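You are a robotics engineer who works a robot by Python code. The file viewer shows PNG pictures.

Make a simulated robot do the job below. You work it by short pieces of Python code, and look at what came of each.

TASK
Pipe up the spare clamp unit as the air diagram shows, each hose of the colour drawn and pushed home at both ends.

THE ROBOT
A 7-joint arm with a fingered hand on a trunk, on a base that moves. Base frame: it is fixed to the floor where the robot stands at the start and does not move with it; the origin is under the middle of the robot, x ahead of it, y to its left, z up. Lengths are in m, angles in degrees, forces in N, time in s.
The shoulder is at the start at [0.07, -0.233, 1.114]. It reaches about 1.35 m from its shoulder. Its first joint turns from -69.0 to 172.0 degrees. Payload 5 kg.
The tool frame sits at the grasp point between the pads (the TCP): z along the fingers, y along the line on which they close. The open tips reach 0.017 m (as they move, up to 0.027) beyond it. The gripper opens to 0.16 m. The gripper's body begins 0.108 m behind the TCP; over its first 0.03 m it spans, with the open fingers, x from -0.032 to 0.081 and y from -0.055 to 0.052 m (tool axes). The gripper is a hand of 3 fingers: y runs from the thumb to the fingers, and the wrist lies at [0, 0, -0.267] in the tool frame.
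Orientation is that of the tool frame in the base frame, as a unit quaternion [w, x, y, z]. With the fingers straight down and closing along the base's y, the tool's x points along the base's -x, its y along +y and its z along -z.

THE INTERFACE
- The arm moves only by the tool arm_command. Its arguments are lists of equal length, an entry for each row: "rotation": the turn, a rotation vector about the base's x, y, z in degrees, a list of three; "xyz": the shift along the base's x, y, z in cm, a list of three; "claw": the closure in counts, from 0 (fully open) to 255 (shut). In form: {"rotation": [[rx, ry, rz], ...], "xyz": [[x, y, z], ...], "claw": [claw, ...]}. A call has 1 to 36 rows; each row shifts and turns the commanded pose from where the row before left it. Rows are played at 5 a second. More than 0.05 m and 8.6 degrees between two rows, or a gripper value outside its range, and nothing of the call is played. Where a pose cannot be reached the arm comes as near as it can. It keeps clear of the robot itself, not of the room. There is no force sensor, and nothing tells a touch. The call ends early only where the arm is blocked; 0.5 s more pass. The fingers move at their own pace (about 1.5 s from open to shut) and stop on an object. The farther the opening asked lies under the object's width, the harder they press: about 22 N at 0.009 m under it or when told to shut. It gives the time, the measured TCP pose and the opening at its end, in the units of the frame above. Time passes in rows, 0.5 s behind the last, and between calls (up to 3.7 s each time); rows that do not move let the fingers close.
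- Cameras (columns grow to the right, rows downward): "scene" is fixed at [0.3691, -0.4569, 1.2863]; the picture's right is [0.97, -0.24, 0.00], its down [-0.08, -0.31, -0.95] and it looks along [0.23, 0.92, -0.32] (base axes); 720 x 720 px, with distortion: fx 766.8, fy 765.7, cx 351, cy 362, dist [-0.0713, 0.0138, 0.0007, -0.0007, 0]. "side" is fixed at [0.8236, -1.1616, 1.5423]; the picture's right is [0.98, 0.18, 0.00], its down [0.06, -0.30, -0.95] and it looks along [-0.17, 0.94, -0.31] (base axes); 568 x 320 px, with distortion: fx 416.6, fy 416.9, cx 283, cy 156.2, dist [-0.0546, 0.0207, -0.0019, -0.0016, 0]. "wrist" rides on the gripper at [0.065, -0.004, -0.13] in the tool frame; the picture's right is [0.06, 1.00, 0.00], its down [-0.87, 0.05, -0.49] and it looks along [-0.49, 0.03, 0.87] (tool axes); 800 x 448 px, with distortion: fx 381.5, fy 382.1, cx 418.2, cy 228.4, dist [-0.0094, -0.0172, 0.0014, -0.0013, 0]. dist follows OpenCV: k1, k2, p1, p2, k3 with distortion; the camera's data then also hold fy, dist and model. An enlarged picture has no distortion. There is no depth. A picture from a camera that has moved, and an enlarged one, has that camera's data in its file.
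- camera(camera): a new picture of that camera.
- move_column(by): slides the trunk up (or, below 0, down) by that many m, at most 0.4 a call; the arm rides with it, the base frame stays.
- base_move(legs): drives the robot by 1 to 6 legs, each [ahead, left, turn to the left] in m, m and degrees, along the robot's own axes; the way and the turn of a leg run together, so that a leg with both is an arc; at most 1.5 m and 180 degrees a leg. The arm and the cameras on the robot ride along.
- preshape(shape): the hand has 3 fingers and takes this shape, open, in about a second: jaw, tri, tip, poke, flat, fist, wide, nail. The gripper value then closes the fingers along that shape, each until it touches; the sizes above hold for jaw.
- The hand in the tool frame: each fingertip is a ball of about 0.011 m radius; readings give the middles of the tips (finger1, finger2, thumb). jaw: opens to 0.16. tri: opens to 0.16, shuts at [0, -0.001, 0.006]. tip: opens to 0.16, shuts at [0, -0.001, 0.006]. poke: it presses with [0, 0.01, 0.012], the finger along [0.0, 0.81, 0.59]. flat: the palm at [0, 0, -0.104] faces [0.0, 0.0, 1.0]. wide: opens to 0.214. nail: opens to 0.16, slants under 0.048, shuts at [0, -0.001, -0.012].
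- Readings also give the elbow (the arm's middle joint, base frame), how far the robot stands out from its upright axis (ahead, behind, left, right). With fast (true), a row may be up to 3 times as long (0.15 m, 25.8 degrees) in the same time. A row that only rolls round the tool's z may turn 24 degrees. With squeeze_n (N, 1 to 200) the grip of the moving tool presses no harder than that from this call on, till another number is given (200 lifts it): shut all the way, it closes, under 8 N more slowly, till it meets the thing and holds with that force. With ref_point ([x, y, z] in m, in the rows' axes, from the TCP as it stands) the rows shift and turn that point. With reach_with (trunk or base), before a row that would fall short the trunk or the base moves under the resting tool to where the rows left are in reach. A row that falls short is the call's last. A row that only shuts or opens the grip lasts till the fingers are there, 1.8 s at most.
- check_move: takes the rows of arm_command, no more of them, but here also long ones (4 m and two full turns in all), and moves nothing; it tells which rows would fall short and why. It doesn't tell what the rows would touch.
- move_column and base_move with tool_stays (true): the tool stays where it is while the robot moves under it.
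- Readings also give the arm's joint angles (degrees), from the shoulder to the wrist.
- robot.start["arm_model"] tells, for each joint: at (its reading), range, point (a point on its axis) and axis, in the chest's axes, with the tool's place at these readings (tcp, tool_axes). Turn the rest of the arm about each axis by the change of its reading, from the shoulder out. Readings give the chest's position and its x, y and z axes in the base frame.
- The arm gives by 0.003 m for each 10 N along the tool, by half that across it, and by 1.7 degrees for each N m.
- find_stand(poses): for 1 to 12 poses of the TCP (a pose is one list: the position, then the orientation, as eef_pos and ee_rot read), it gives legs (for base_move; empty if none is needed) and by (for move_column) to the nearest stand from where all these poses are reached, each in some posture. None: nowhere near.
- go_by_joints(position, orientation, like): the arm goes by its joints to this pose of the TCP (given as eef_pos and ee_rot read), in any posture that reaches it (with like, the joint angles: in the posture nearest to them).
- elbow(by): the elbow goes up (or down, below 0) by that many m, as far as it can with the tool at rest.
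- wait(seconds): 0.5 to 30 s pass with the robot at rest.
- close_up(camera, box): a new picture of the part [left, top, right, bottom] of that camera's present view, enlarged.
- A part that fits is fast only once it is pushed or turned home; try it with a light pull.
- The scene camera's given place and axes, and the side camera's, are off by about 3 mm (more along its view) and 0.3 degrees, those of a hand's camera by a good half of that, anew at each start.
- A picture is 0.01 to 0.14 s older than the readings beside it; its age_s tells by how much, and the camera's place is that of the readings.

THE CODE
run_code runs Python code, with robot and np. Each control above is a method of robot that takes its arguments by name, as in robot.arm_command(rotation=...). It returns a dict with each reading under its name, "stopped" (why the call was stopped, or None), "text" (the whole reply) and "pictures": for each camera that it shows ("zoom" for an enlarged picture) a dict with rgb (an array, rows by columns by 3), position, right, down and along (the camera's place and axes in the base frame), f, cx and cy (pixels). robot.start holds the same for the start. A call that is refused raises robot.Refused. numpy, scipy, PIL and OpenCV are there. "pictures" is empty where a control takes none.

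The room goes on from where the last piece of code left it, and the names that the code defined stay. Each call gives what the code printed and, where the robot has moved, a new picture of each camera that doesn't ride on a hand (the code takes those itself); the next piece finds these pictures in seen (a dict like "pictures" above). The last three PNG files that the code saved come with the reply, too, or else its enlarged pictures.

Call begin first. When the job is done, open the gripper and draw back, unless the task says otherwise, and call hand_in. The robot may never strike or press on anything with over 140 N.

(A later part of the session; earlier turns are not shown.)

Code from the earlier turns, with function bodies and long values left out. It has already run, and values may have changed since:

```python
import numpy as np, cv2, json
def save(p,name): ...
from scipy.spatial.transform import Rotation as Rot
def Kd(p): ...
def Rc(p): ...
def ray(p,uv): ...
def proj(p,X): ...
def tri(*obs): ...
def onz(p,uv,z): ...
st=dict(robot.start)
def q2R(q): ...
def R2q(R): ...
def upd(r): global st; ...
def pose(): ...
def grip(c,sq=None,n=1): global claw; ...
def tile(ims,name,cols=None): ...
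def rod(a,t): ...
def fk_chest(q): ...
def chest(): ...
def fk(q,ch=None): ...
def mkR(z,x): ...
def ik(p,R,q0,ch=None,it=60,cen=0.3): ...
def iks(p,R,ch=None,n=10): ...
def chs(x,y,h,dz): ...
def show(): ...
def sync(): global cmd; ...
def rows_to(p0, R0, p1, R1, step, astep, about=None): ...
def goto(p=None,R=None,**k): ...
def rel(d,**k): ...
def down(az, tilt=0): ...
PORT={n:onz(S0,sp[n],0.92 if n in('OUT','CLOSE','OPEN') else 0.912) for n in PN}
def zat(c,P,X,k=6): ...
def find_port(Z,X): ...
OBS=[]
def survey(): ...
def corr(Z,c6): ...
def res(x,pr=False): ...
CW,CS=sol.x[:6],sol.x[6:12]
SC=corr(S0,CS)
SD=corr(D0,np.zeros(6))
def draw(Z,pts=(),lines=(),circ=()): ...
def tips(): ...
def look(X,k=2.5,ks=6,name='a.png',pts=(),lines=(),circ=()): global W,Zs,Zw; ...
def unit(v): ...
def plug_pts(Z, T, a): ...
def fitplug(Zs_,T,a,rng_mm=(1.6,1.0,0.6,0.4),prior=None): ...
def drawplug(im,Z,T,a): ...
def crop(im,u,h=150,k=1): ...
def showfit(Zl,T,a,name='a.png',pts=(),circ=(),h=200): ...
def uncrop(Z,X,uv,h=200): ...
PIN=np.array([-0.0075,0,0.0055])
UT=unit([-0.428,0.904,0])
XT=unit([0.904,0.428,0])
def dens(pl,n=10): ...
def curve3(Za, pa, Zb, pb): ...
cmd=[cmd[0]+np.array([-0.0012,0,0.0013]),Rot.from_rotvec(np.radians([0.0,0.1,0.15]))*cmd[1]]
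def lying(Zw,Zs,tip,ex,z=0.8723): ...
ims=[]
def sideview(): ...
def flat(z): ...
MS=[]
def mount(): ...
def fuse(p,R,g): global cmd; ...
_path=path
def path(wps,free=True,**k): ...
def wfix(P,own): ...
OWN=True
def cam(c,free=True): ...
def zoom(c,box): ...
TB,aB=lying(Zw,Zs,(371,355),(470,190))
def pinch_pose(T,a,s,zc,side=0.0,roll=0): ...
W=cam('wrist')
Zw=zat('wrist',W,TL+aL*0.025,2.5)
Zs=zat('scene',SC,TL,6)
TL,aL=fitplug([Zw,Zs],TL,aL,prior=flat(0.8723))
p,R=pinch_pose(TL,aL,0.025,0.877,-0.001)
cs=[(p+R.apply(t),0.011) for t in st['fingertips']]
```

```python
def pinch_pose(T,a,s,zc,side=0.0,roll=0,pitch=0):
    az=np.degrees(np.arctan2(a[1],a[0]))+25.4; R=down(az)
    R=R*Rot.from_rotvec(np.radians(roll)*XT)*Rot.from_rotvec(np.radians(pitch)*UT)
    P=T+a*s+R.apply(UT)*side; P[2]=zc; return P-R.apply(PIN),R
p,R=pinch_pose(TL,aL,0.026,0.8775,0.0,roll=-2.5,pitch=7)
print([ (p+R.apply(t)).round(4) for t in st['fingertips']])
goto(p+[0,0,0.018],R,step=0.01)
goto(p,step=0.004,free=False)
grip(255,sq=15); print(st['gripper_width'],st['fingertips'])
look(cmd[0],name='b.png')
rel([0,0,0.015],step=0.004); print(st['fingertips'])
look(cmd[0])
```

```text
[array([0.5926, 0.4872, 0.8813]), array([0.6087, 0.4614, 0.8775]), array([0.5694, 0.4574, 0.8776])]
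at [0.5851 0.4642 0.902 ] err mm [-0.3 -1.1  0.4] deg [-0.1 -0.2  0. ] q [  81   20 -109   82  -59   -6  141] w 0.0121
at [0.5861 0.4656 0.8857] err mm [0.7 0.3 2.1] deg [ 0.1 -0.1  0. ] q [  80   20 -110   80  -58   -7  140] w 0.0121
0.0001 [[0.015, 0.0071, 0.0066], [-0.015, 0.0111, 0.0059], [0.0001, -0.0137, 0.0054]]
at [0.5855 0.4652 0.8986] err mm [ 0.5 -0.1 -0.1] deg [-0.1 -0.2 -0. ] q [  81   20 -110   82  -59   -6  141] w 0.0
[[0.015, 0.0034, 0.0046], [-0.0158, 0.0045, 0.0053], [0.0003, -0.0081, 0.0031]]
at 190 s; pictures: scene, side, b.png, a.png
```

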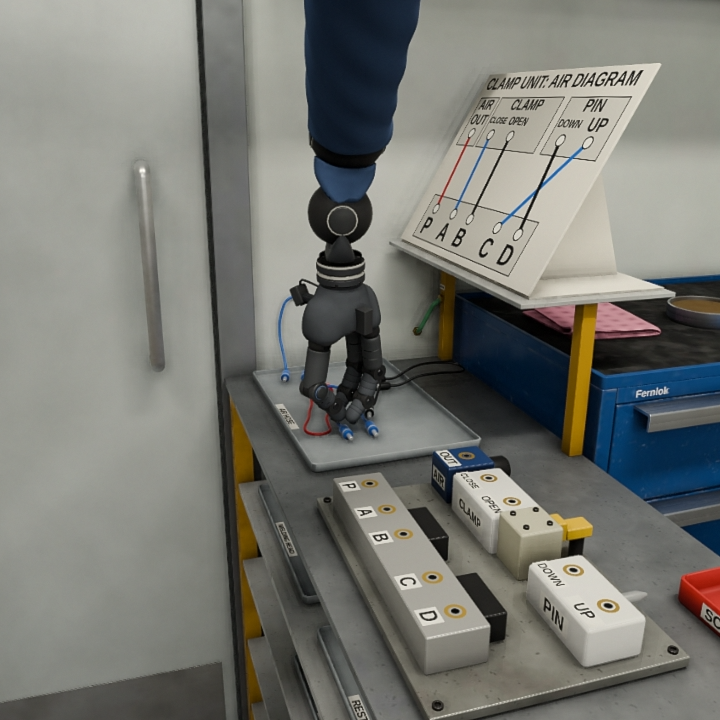

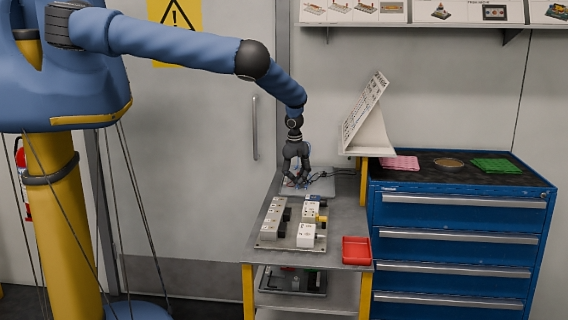

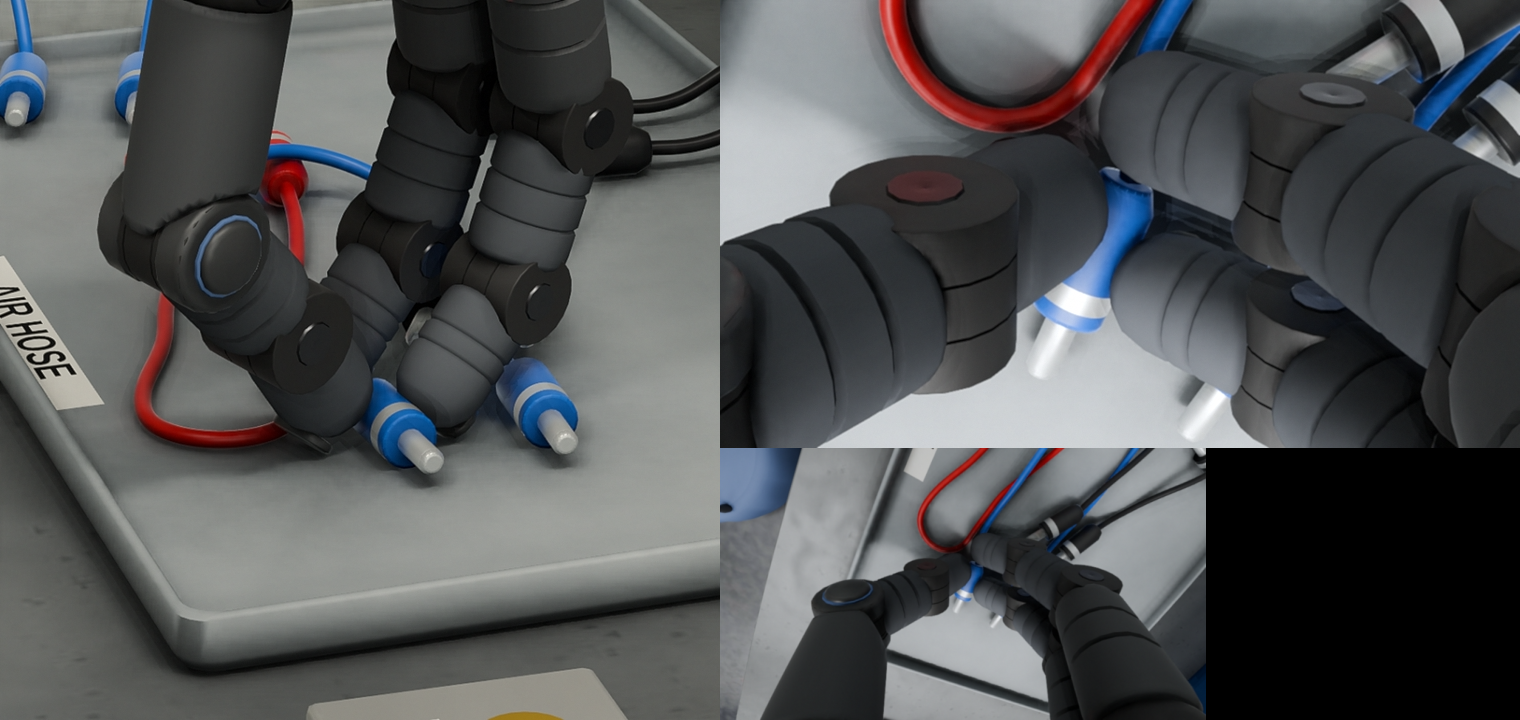

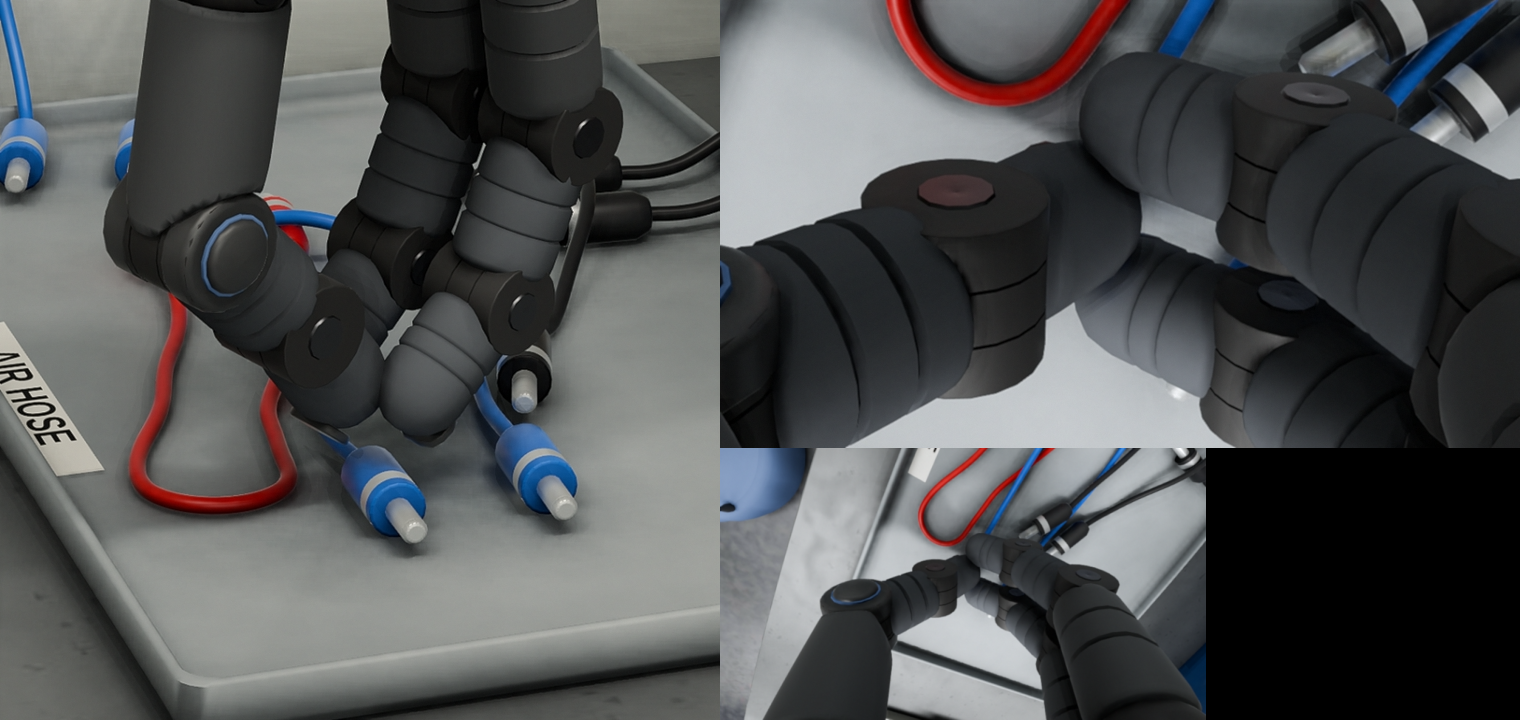

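```python
goto([0.59,0.48,0.96],down(130)); grip(100)
goto([0.555,0.55,0.96],down(180))
look([0.6,0.555,0.875],k=2.2)
```

```text
at [0.5911 0.4795 0.9599] err mm [ 1.1 -0.5 -0.1] deg [-0.1  0.3  0.1] q [  86   15 -110   77  -69    1  134] w 0.0
at [0.5553 0.5501 0.9603] err mm [0.3 0.1 0.3] deg [ 0.  -0.1  0.1] q [  90    6 -117   75  -64    6   90] w 0.0964
at 194 s; pictures: scene, side, a.png
```

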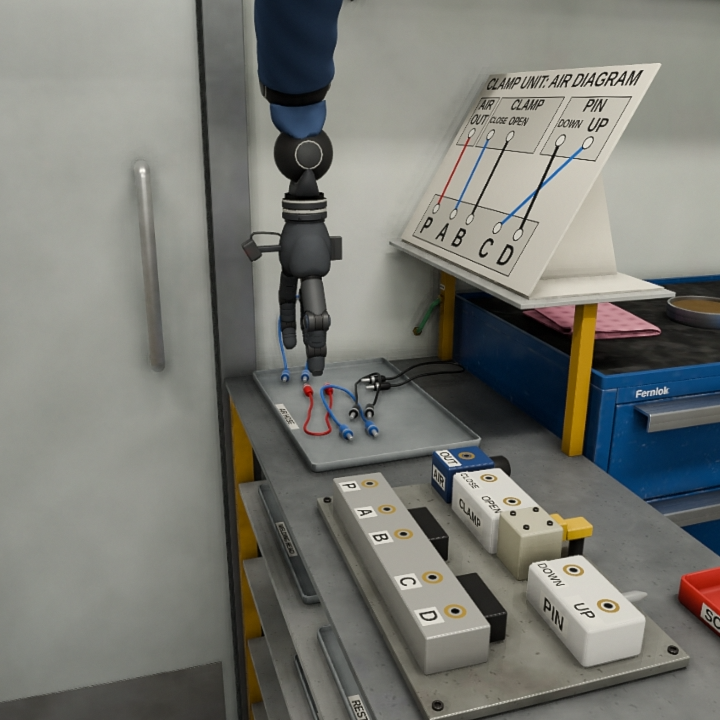

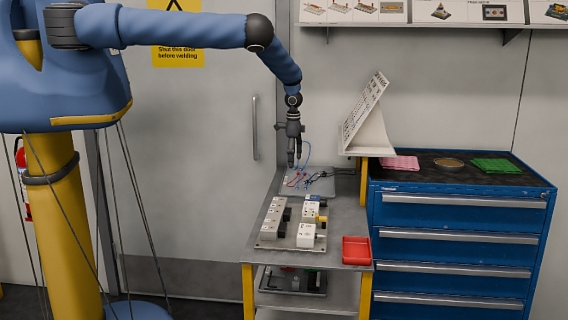

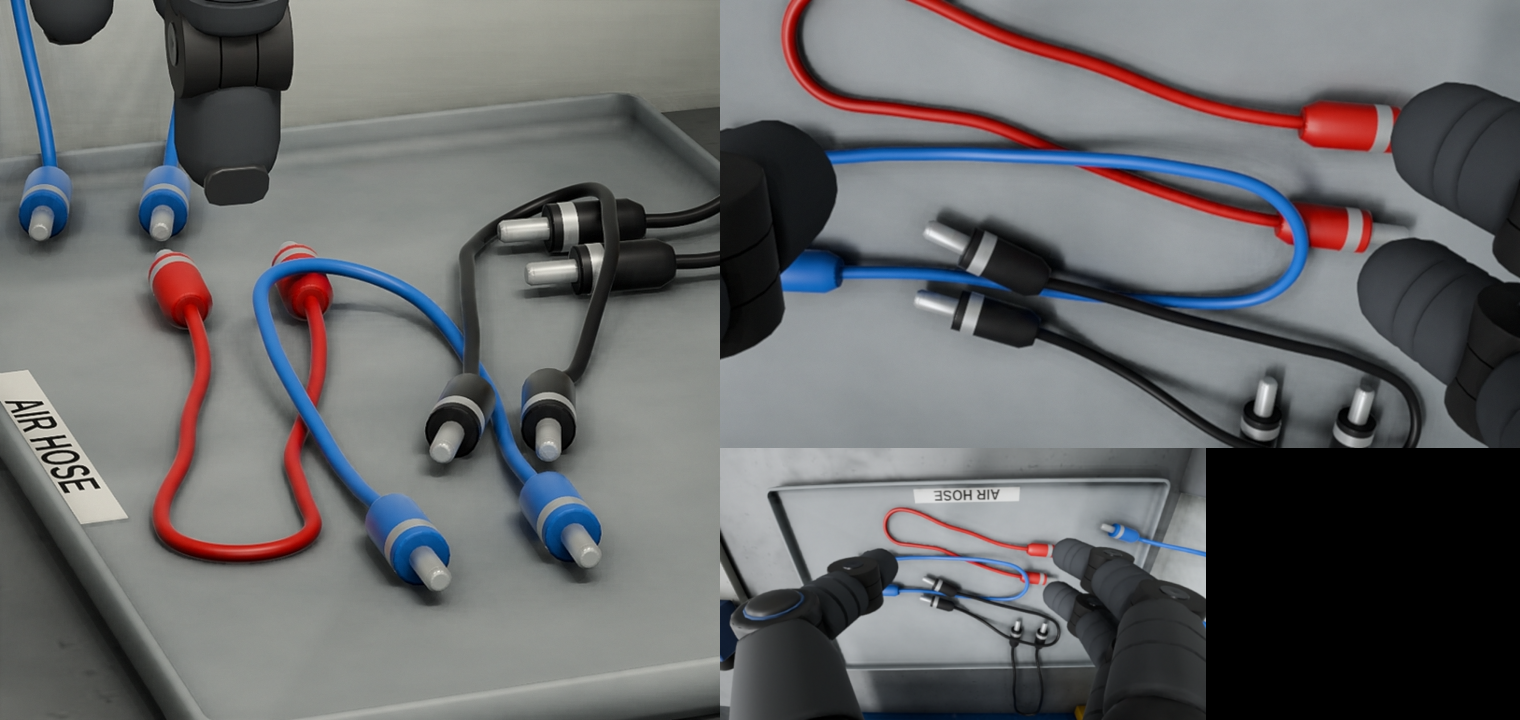

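```python
cv=curve3(Zw,[(120,156),(220,153),(320,157),(420,163),(500,173),(550,190),(578,222),(580,255),(555,290),(500,302),(430,302)],
 Zs,[(372,500),(335,452),(305,408),(278,355),(263,310),(263,285),(282,270),(320,265),(370,274),(420,302),(458,345)])
print(cv[::3])
for uv in [(440,92),(500,112),(570,121),(340,150),(440,190),(520,213),(340,277),(430,305),(520,335)]: print(uv,onz(Zw,uv,0.869))
```

```text
[[0.5839 0.4761 0.8736 0.0501]
 [0.5813 0.4899 0.8759 0.0066]
 [0.5802 0.503  0.8764 0.0041]
 [0.5801 0.5159 0.8757 0.0117]
 [0.5797 0.5289 0.8761 0.0158]
 [0.5795 0.5419 0.8767 0.1076]
 [0.581  0.5551 0.8739 0.3059]
 [0.583  0.5687 0.8701 0.3599]
 [0.5844 0.5825 0.8691 0.1195]
 [0.5837 0.5941 0.8782 0.0302]
 [0.5924 0.6045 0.8806 0.2297]
 [0.6082 0.6074 0.8785 0.0923]
 [0.6229 0.6003 0.8729 0.0011]
 [0.626  0.5858 0.8724 0.0101]
 [0.6234 0.5703 0.877  0.0273]]
(440, 92) [0.5615 0.5637 0.869 ]
(500, 112) [0.5662 0.5808 0.869 ]
(570, 121) [0.5676 0.6006 0.869 ]
(340, 150) [0.5802 0.537  0.869 ]
(440, 190) [0.5908 0.5664 0.869 ]
(520, 213) [0.5968 0.5907 0.869 ]
(340, 277) [0.622  0.5384 0.869 ]
(430, 305) [0.6305 0.567  0.869 ]
(520, 335) [0.64   0.5968 0.869 ]
at 194 s; pictures: none, as the robot has not moved
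```

```python
goto([0.575,0.56,0.97],down(91))
upd(robot.preshape(shape='nail')); grip(234)
goto([0.581,0.562,0.90])
goto([0.581,0.562,0.885])
look(cmd[0]-[0,0,0.005],circ=[([t[0],t[1],0.876],0.002) for t in tips()],pts=[[0.581,0.562,0.876]])
```

```text
at [0.5741 0.5614 0.9711] err mm [-0.9  1.4  1.1] deg [ 0.1 -0.1  0.1] q [  82    8 -102   69  -75   -3  171] w 0.0964
at [0.5809 0.562  0.9013] err mm [-0.1  0.   1.3] deg [-0.   0.   0.1] q [  78    6 -104   62  -71   -4  166] w 0.0139
at [0.5807 0.5627 0.8847] err mm [-0.3  0.7 -0.3] deg [-0.   0.  -0.1] q [  77    6 -104   62  -71   -4  166] w 0.0139
at 205 s; pictures: scene, side, a.png
```

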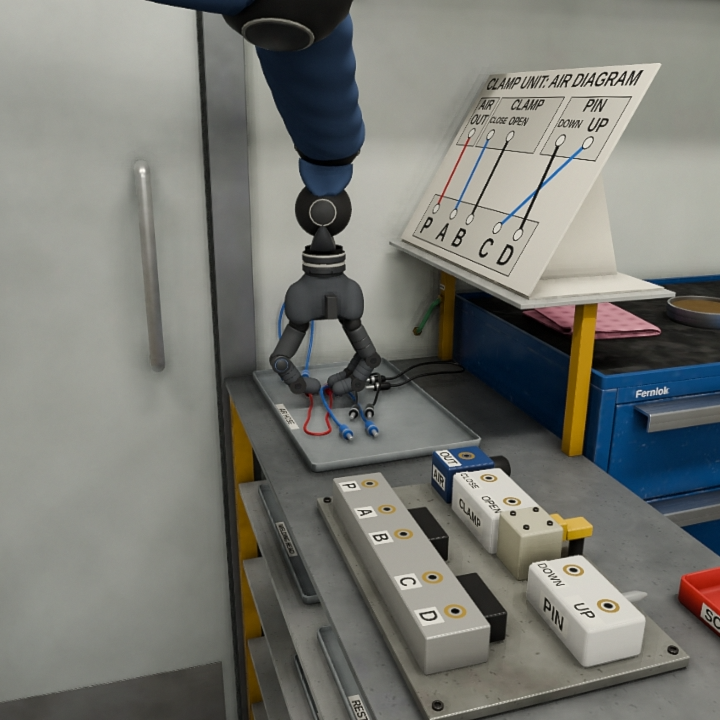

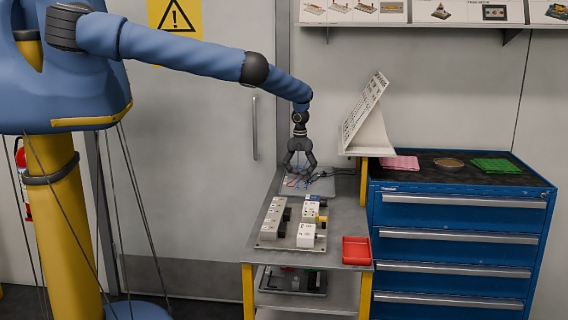

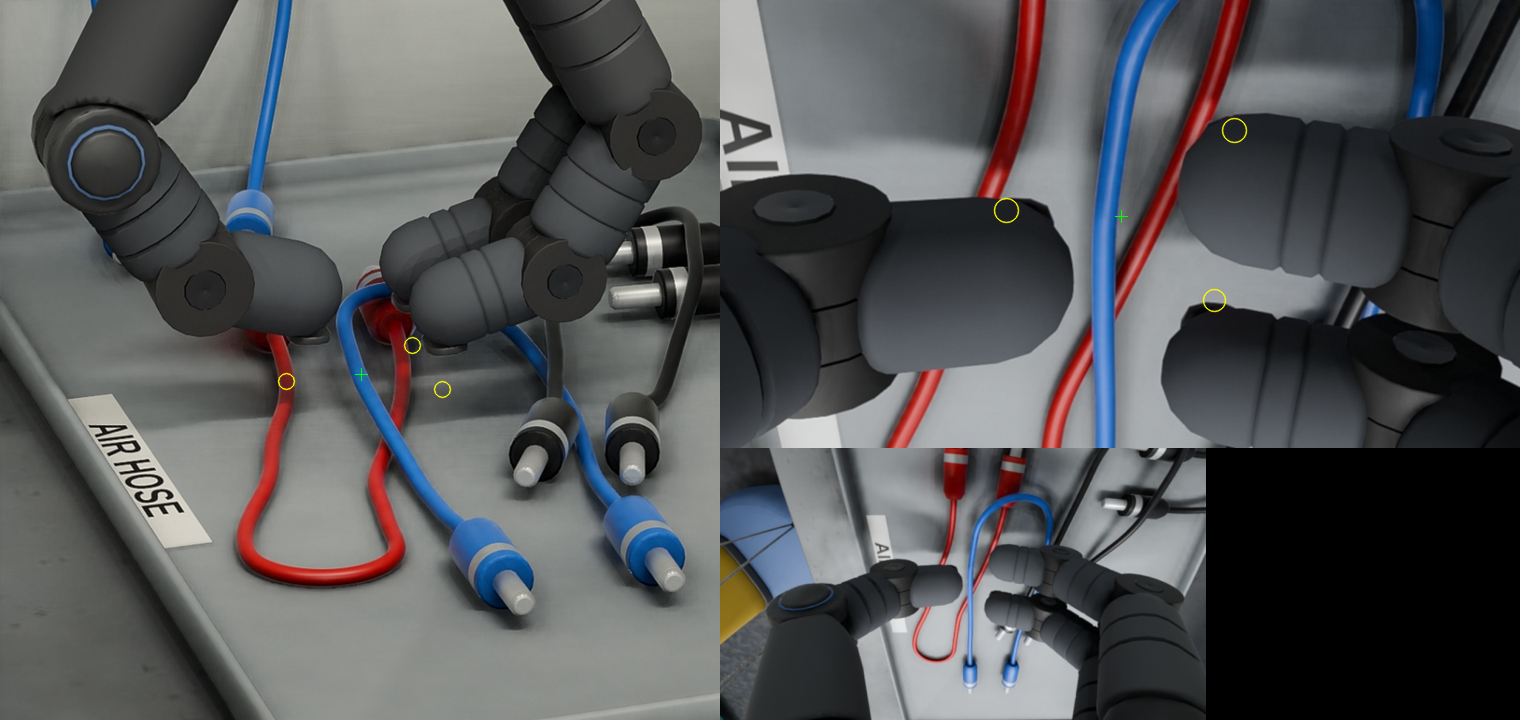

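```python
goto([0.579,0.562,0.8712],step=0.004,free=False)
grip(255,sq=5); print(st['gripper_width'],st['fingertips'])
rel([0,0,0.025],step=0.006); print(st['fingertips'])
look(cmd[0]-[0,0.02,0.005])
```

```text
at [0.58   0.5631 0.8709] err mm [ 1.   1.1 -0.3] deg [ 0.  -0.   0.1] q [  76    5 -104   61  -70   -5  166] w 0.0139
0.0 [[0.015, 0.0053, -0.0099], [-0.0153, 0.005, -0.0097], [0.0, -0.0095, -0.0129]]
at [0.5792 0.563  0.8965] err mm [0.2 1.  0.3] deg [ 0.1 -0.1  0.1] q [  78    6 -103   63  -72   -5  167] w 0.0
[[0.0152, 0.0057, -0.0113], [-0.0153, 0.0048, -0.0111], [0.0001, -0.0091, -0.0122]]
at 209 s; pictures: scene, side, a.png
```

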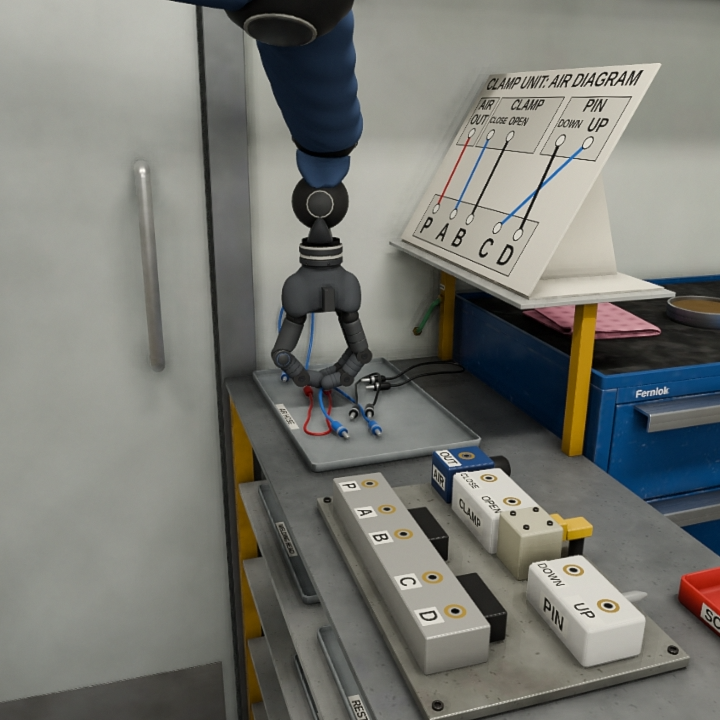

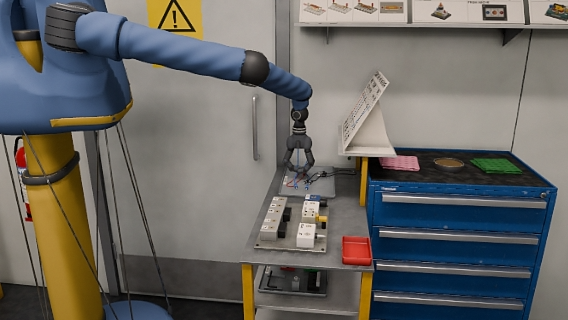

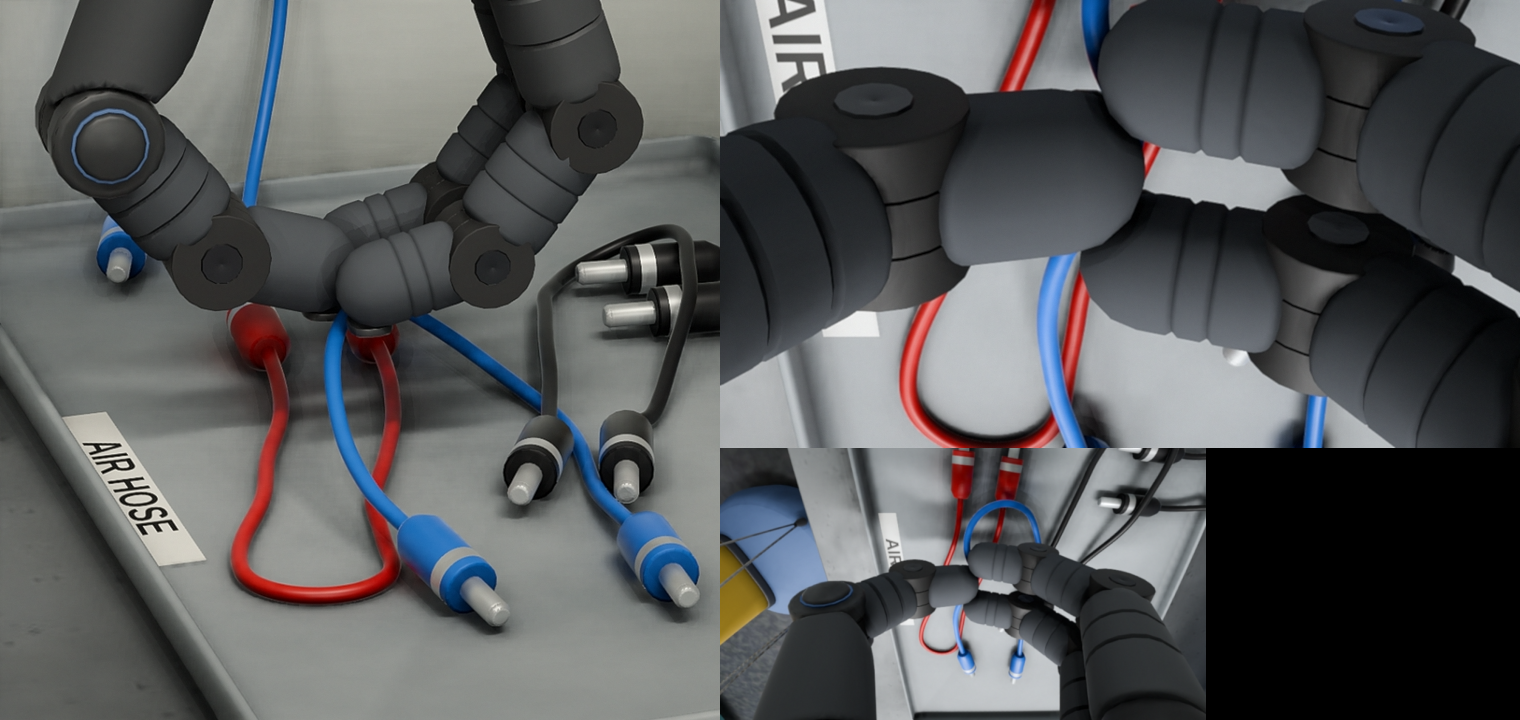

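```python
goto([0.56,0.53,0.94],step=0.008)
a_=zat('scene',SC,[0.59,0.5,0.91],4)
goto([0.55,0.47,0.99],step=0.008)
b_=zat('scene',SC,[0.59,0.48,0.92],4)
tile([a_,b_],'a.png')
```

```text
at [0.5602 0.5313 0.9408] err mm [0.2 1.3 0.8] deg [ 0.1 -0.   0.1] q [  80   11 -101   74  -74   -6  172] w 0.0
at [0.5518 0.4697 0.9894] err mm [ 1.8 -0.3 -0.6] deg [-0.3  0.1  0. ] q [ 78  18 -91  83 -84 -11 174] w 0.0
at 214 s; pictures: scene, side, a.png
```

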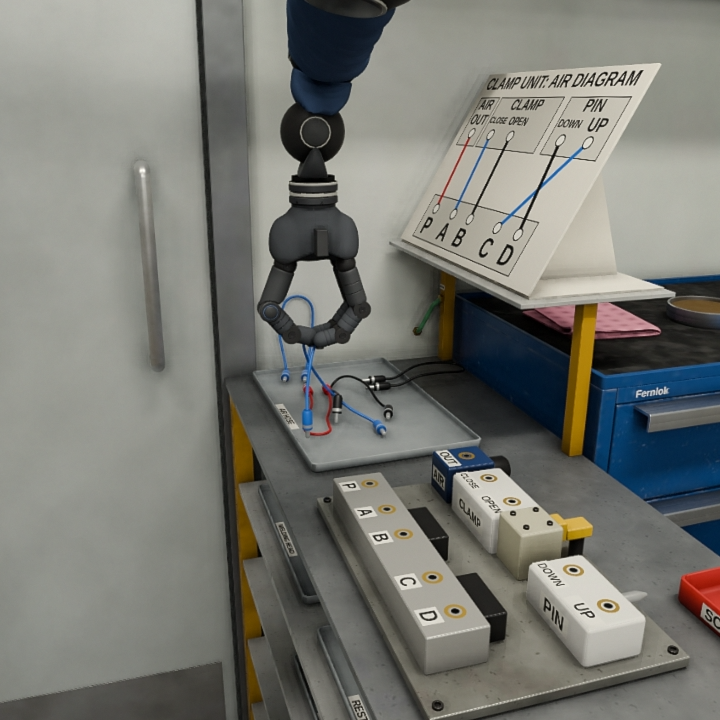

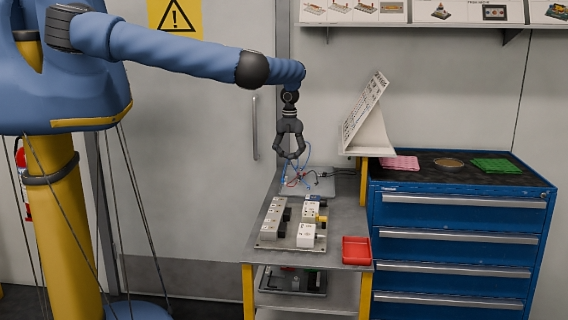

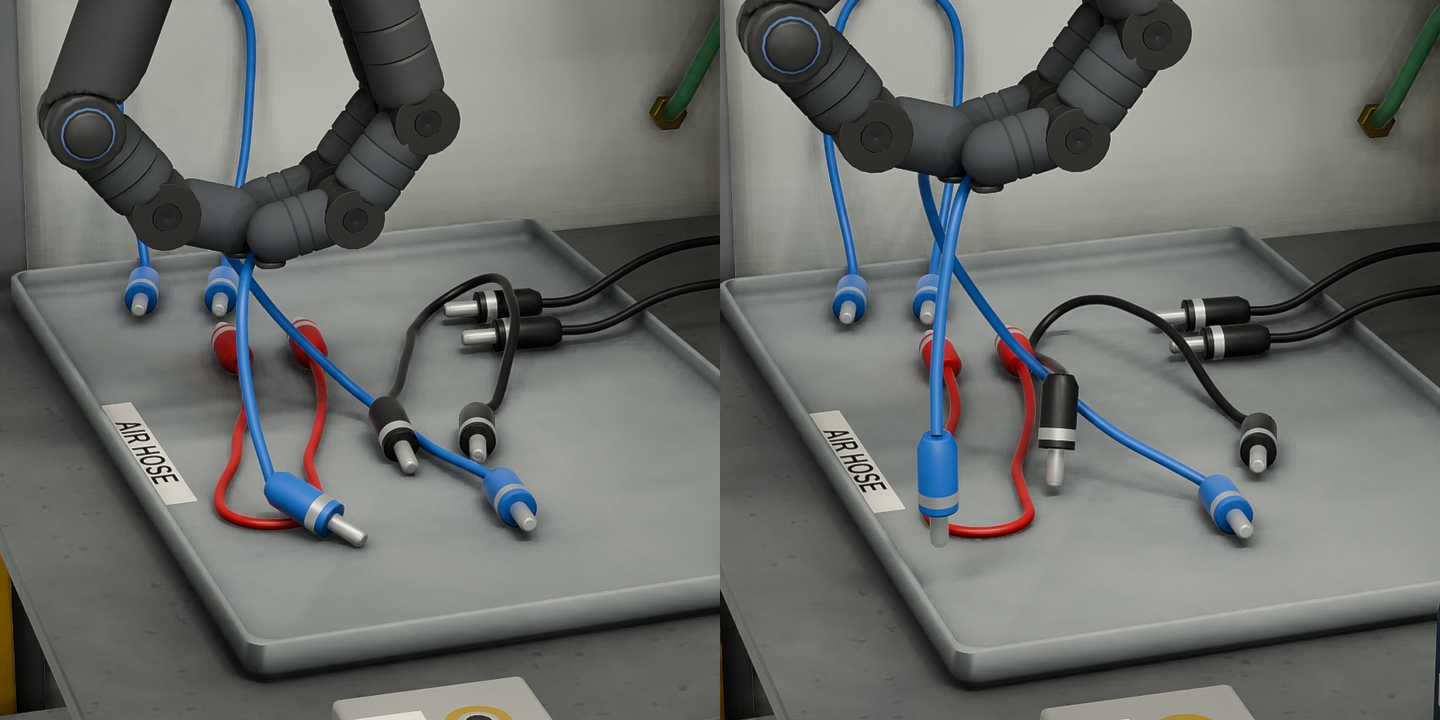

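```python
goto([0.57,0.46,1.04],down(105),step=0.008)
a_=zat('scene',SC,[0.59,0.47,0.93],4)
goto([0.58,0.45,1.09],down(120),step=0.008)
b_=zat('scene',SC,[0.59,0.47,0.93],4)
tile([a_,b_],'a.png')
```

```text
at [0.5701 0.461  1.0413] err mm [0.1 1.  1.3] deg [-0.1  0.1 -0. ] q [  90   19 -104   87  -76    1  163] w 0.0
at [0.5807 0.4487 1.0907] err mm [ 0.7 -1.3  0.7] deg [ 0.2  0.  -0. ] q [  98   19 -112   89  -71    8  150] w 0.0
at 219 s; pictures: scene, side, a.png
```

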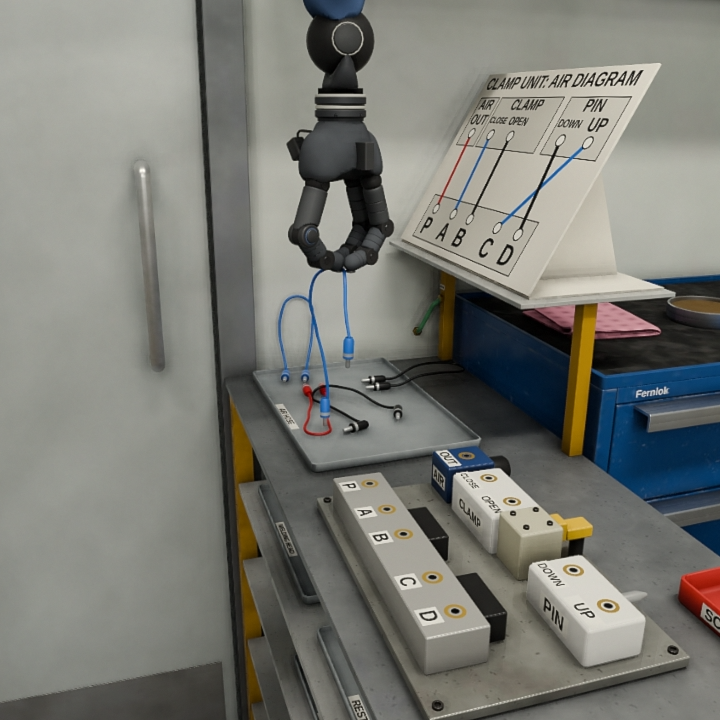

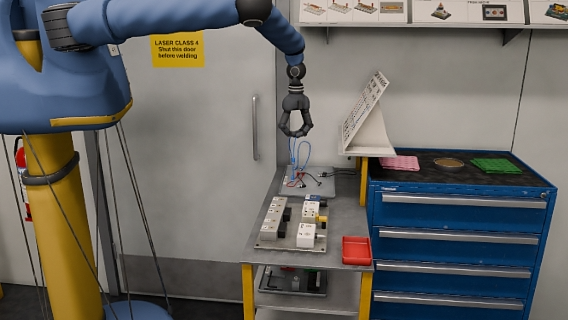

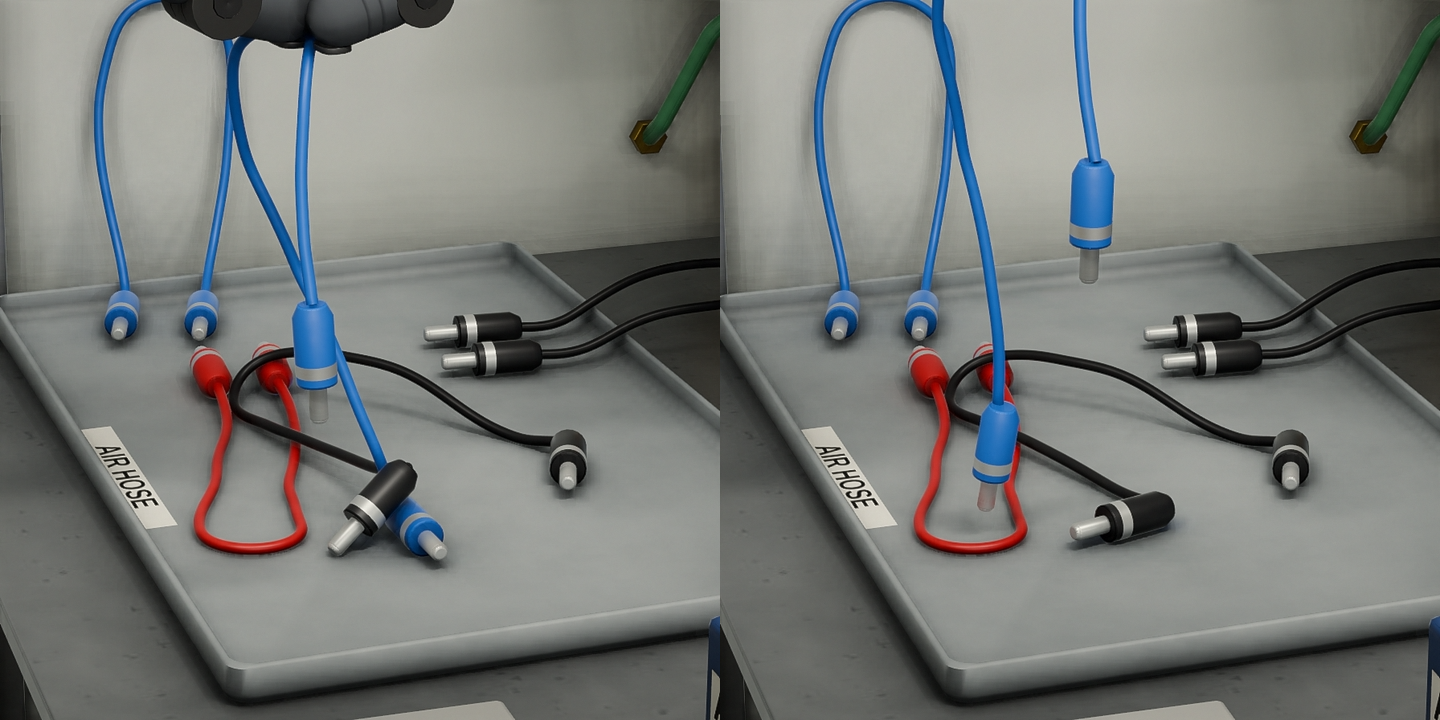

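```python
goto([0.58,0.43,1.17],step=0.01)
goto([0.61,0.04,1.16],down(148),step=0.012,astep=3)
upd(robot.wait(seconds=2))
W=cam('wrist'); Zs=zat('scene',SC,[0.6,0.04,1.03],1.6)
tile([Zs,W],'a.png')
```

```text
at [0.5809 0.4301 1.1705] err mm [0.9 0.1 0.5] deg [ 0.1  0.  -0. ] q [ 106   21 -114   93  -71   14  152] w 0.0
at [0.6091 0.0416 1.1606] err mm [-0.9  1.6  0.6] deg [ 0.1 -0.  -0.4] q [ 116   56 -126  109  -72    8  102] w 0.0
at 232 s; pictures: scene, side, a.png
```

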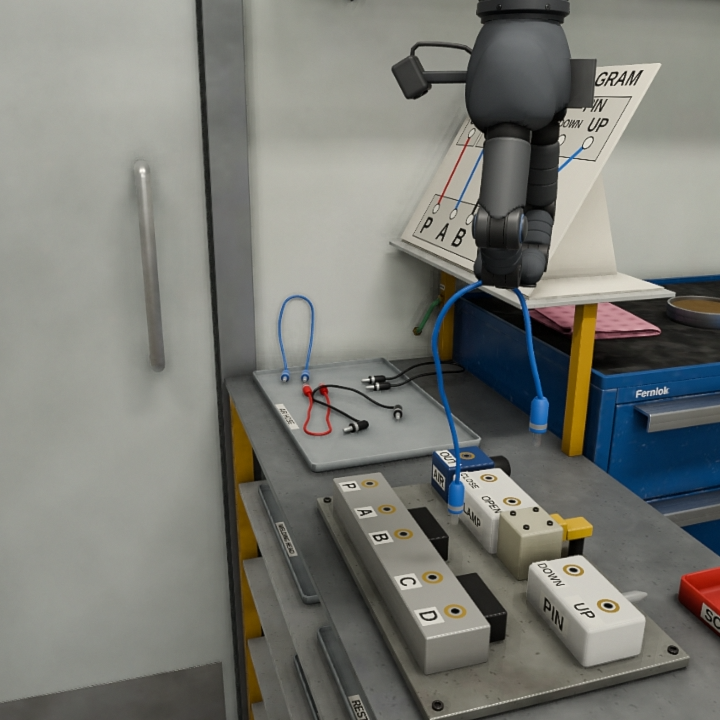

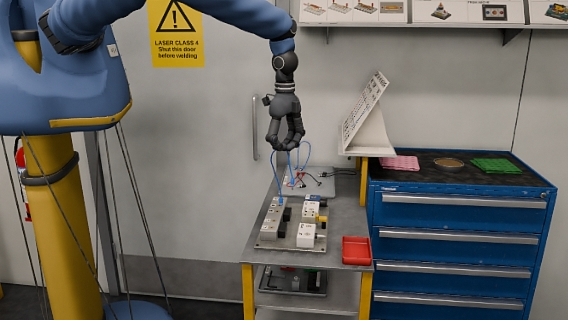

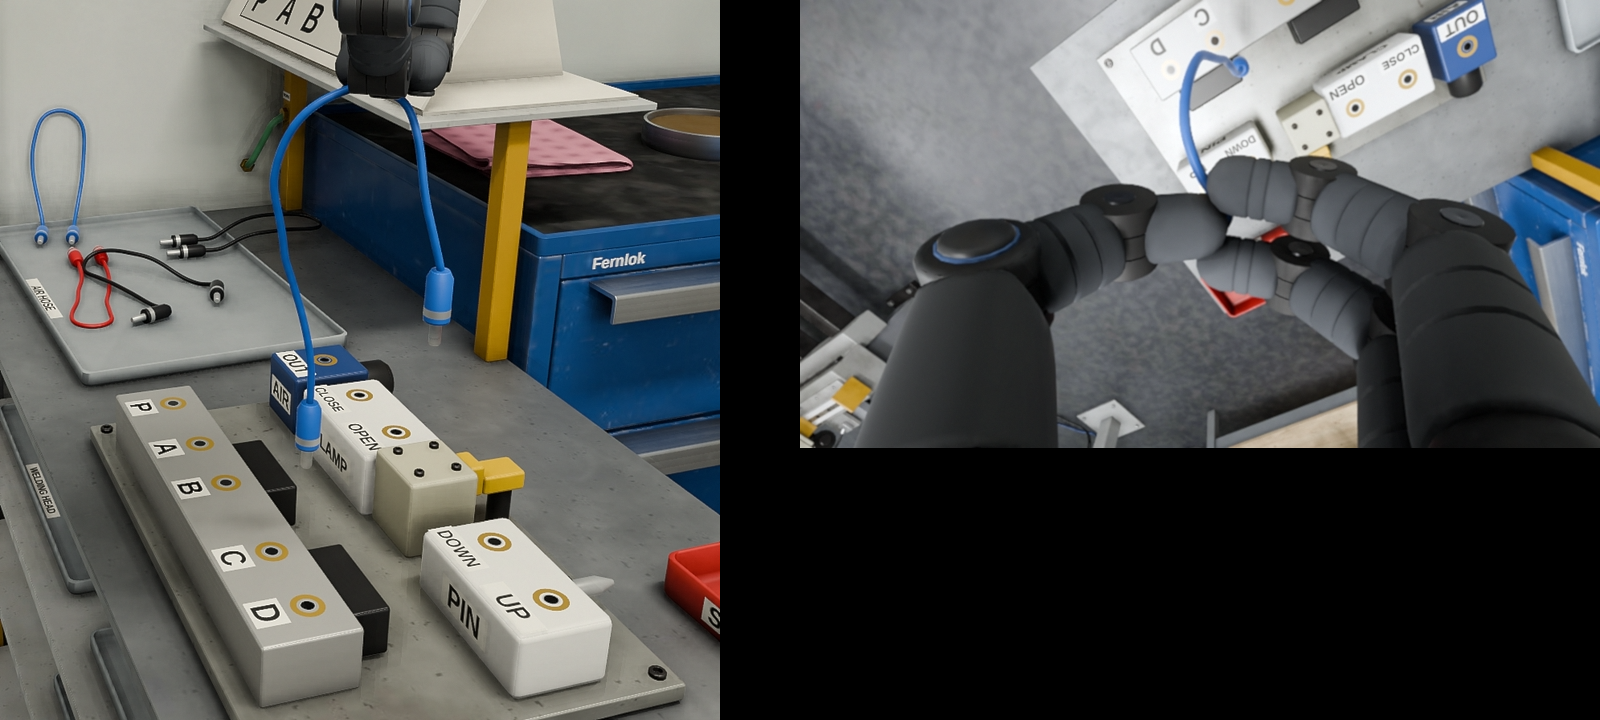

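```python
X,e=tri((W,(441,67)),(Zs,(309,420))); print(X,e)
def plumb(k=1): return lambda T,a: np.tile(a[:2]*k,20)
TH=X-[0,0,0.029]; aH=np.array([0,0,1.])
def meas(T,a,prior=None,rng_mm=(1.6,1.0,0.6,0.4),use=('wrist','scene'),name='a.png',pts=(),circ=(),kw=6):
    global W,ZL
    ZL=[]
    for c in use:
        if c=='wrist': W=cam('wrist'); ZL.append(zat('wrist',W,T+a*0.02,kw))
        else: ZL.append(zat(c,SC if c=='scene' else SD,T+a*0.015,6))
    T,a=fitplug(ZL,T,a,rng_mm=rng_mm,prior=prior)
    if name: showfit(ZL,T,a,name,pts=pts,circ=circ)
    print('tip',T,'axis',a); return T,a
for i in range(3):
    TH,aH=meas(TH,aH,plumb(0.3),name='a.png'); upd(robot.wait(seconds=0.7))
```

```text
[0.5907 0.0696 0.9804] [0.0004 0.0004]
tip [0.5891 0.0681 0.9521] axis [0.0242 0.0372 0.999 ]
tip [0.5895 0.0667 0.952 ] axis [0.0079 0.0138 0.9999]
tip [0.5897 0.0661 0.952 ] axis [-0.0008  0.0002  1.    ]
at 234 s; pictures: scene, side, a.png
```

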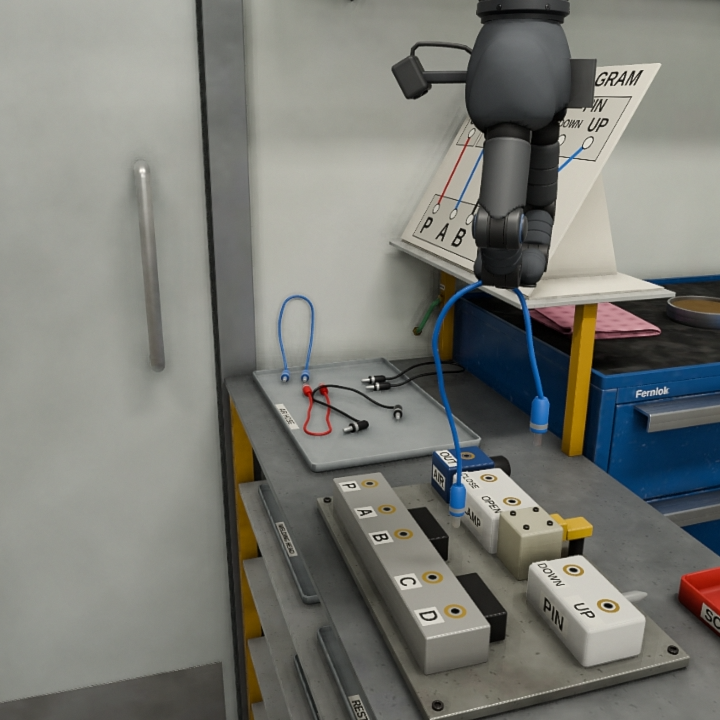

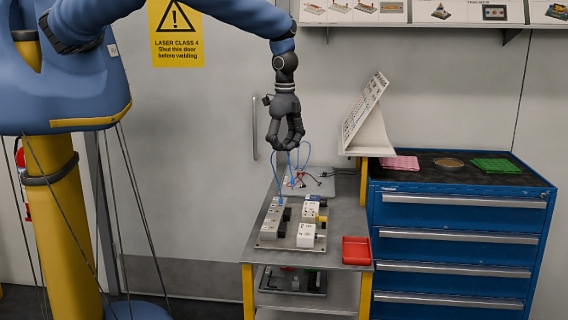

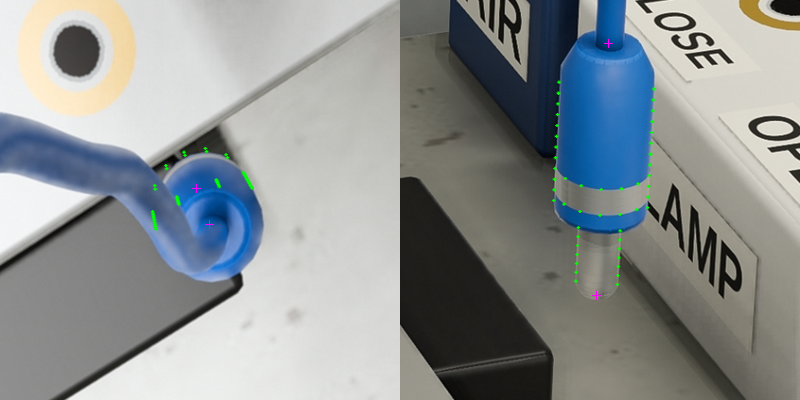

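```python
d=PORT['C']+[0,0,0.003]-TH; rel([d[0],d[1],0],step=0.004); rel([0,0,d[2]],step=0.005); TH=TH+d
upd(robot.wait(seconds=4))
for i in range(2):
    TH,aH=meas(TH,aH,plumb(1),name='ab'[i]+'.png',pts=[PORT['C']]); upd(robot.wait(seconds=0.7))
print(PORT['C'])
```

```text
at [0.5883 0.0327 1.1595] err mm [ 0.6 -0.3 -0.8] deg [0.1 0.  0.1] q [ 117   58 -127  112  -72    8  103] w 0.0
at [0.5866 0.0337 1.1216] err mm [-1.3  0.8  0.2] deg [0.  0.  0.1] q [ 113   57 -127  111  -70    5  103] w 0.0
tip [0.5676 0.0581 0.9138] axis [ 0.0016 -0.006   1.    ]
tip [0.5675 0.058  0.9139] axis [ 0.0016 -0.0055  1.    ]
[0.5681 0.0589 0.9104]
at 244 s; pictures: scene, side, a.png, b.png
```

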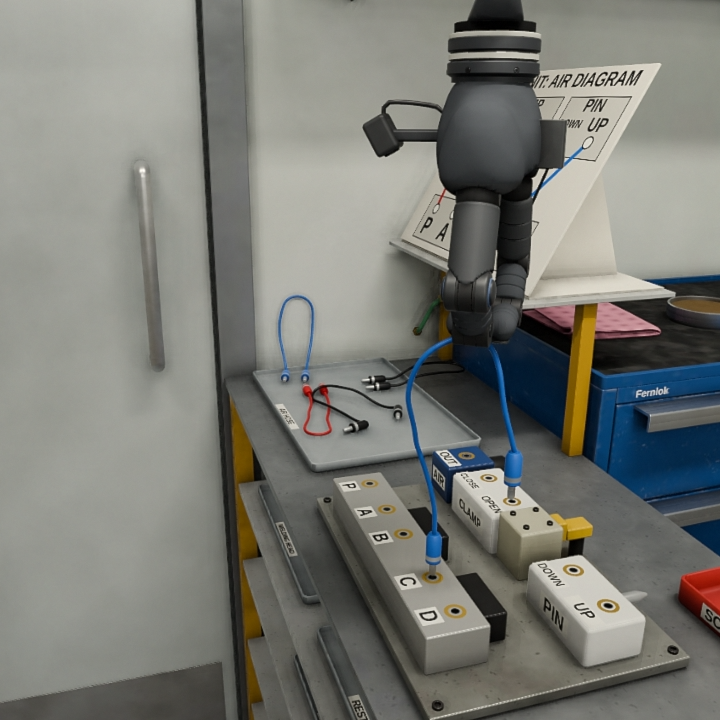

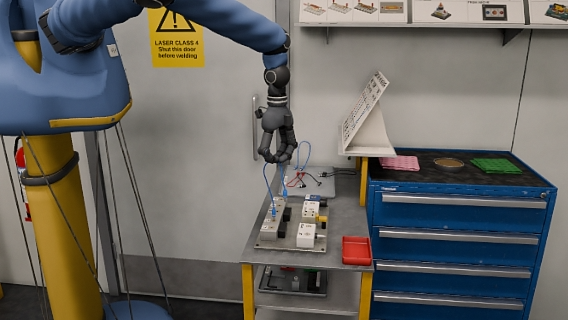

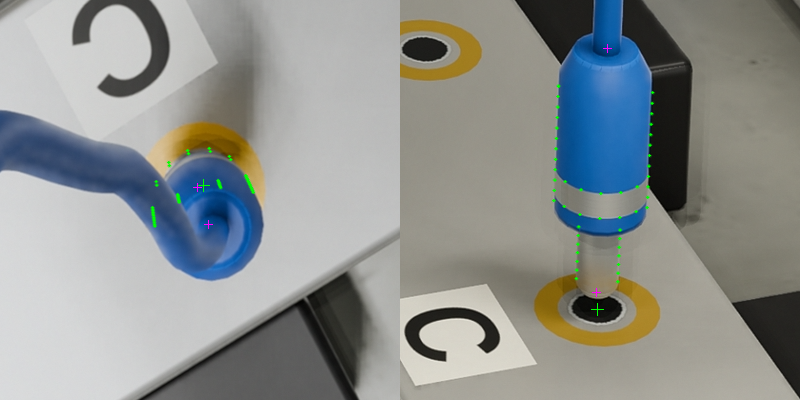

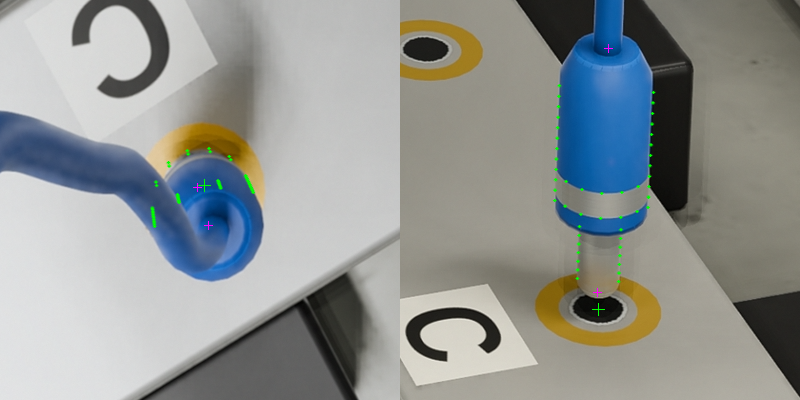

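```python
ims=[]
def snap(X,h=200,c='scene',k=6):
    Z=zat(c,SC if c=='scene' else cam('wrist'),X,k); return crop(Z['rgb'],proj(Z,X),h)
rel([0.0001,0.0005,0],verbose=False)
for i in range(4):
    rel([0,0,-0.004],step=0.001,verbose=False); ims.append(snap(PORT['C']+[0,0,0.015],180))
tile(ims,'a.png')
```

```text
at 250 s; pictures: scene, side, a.png
```

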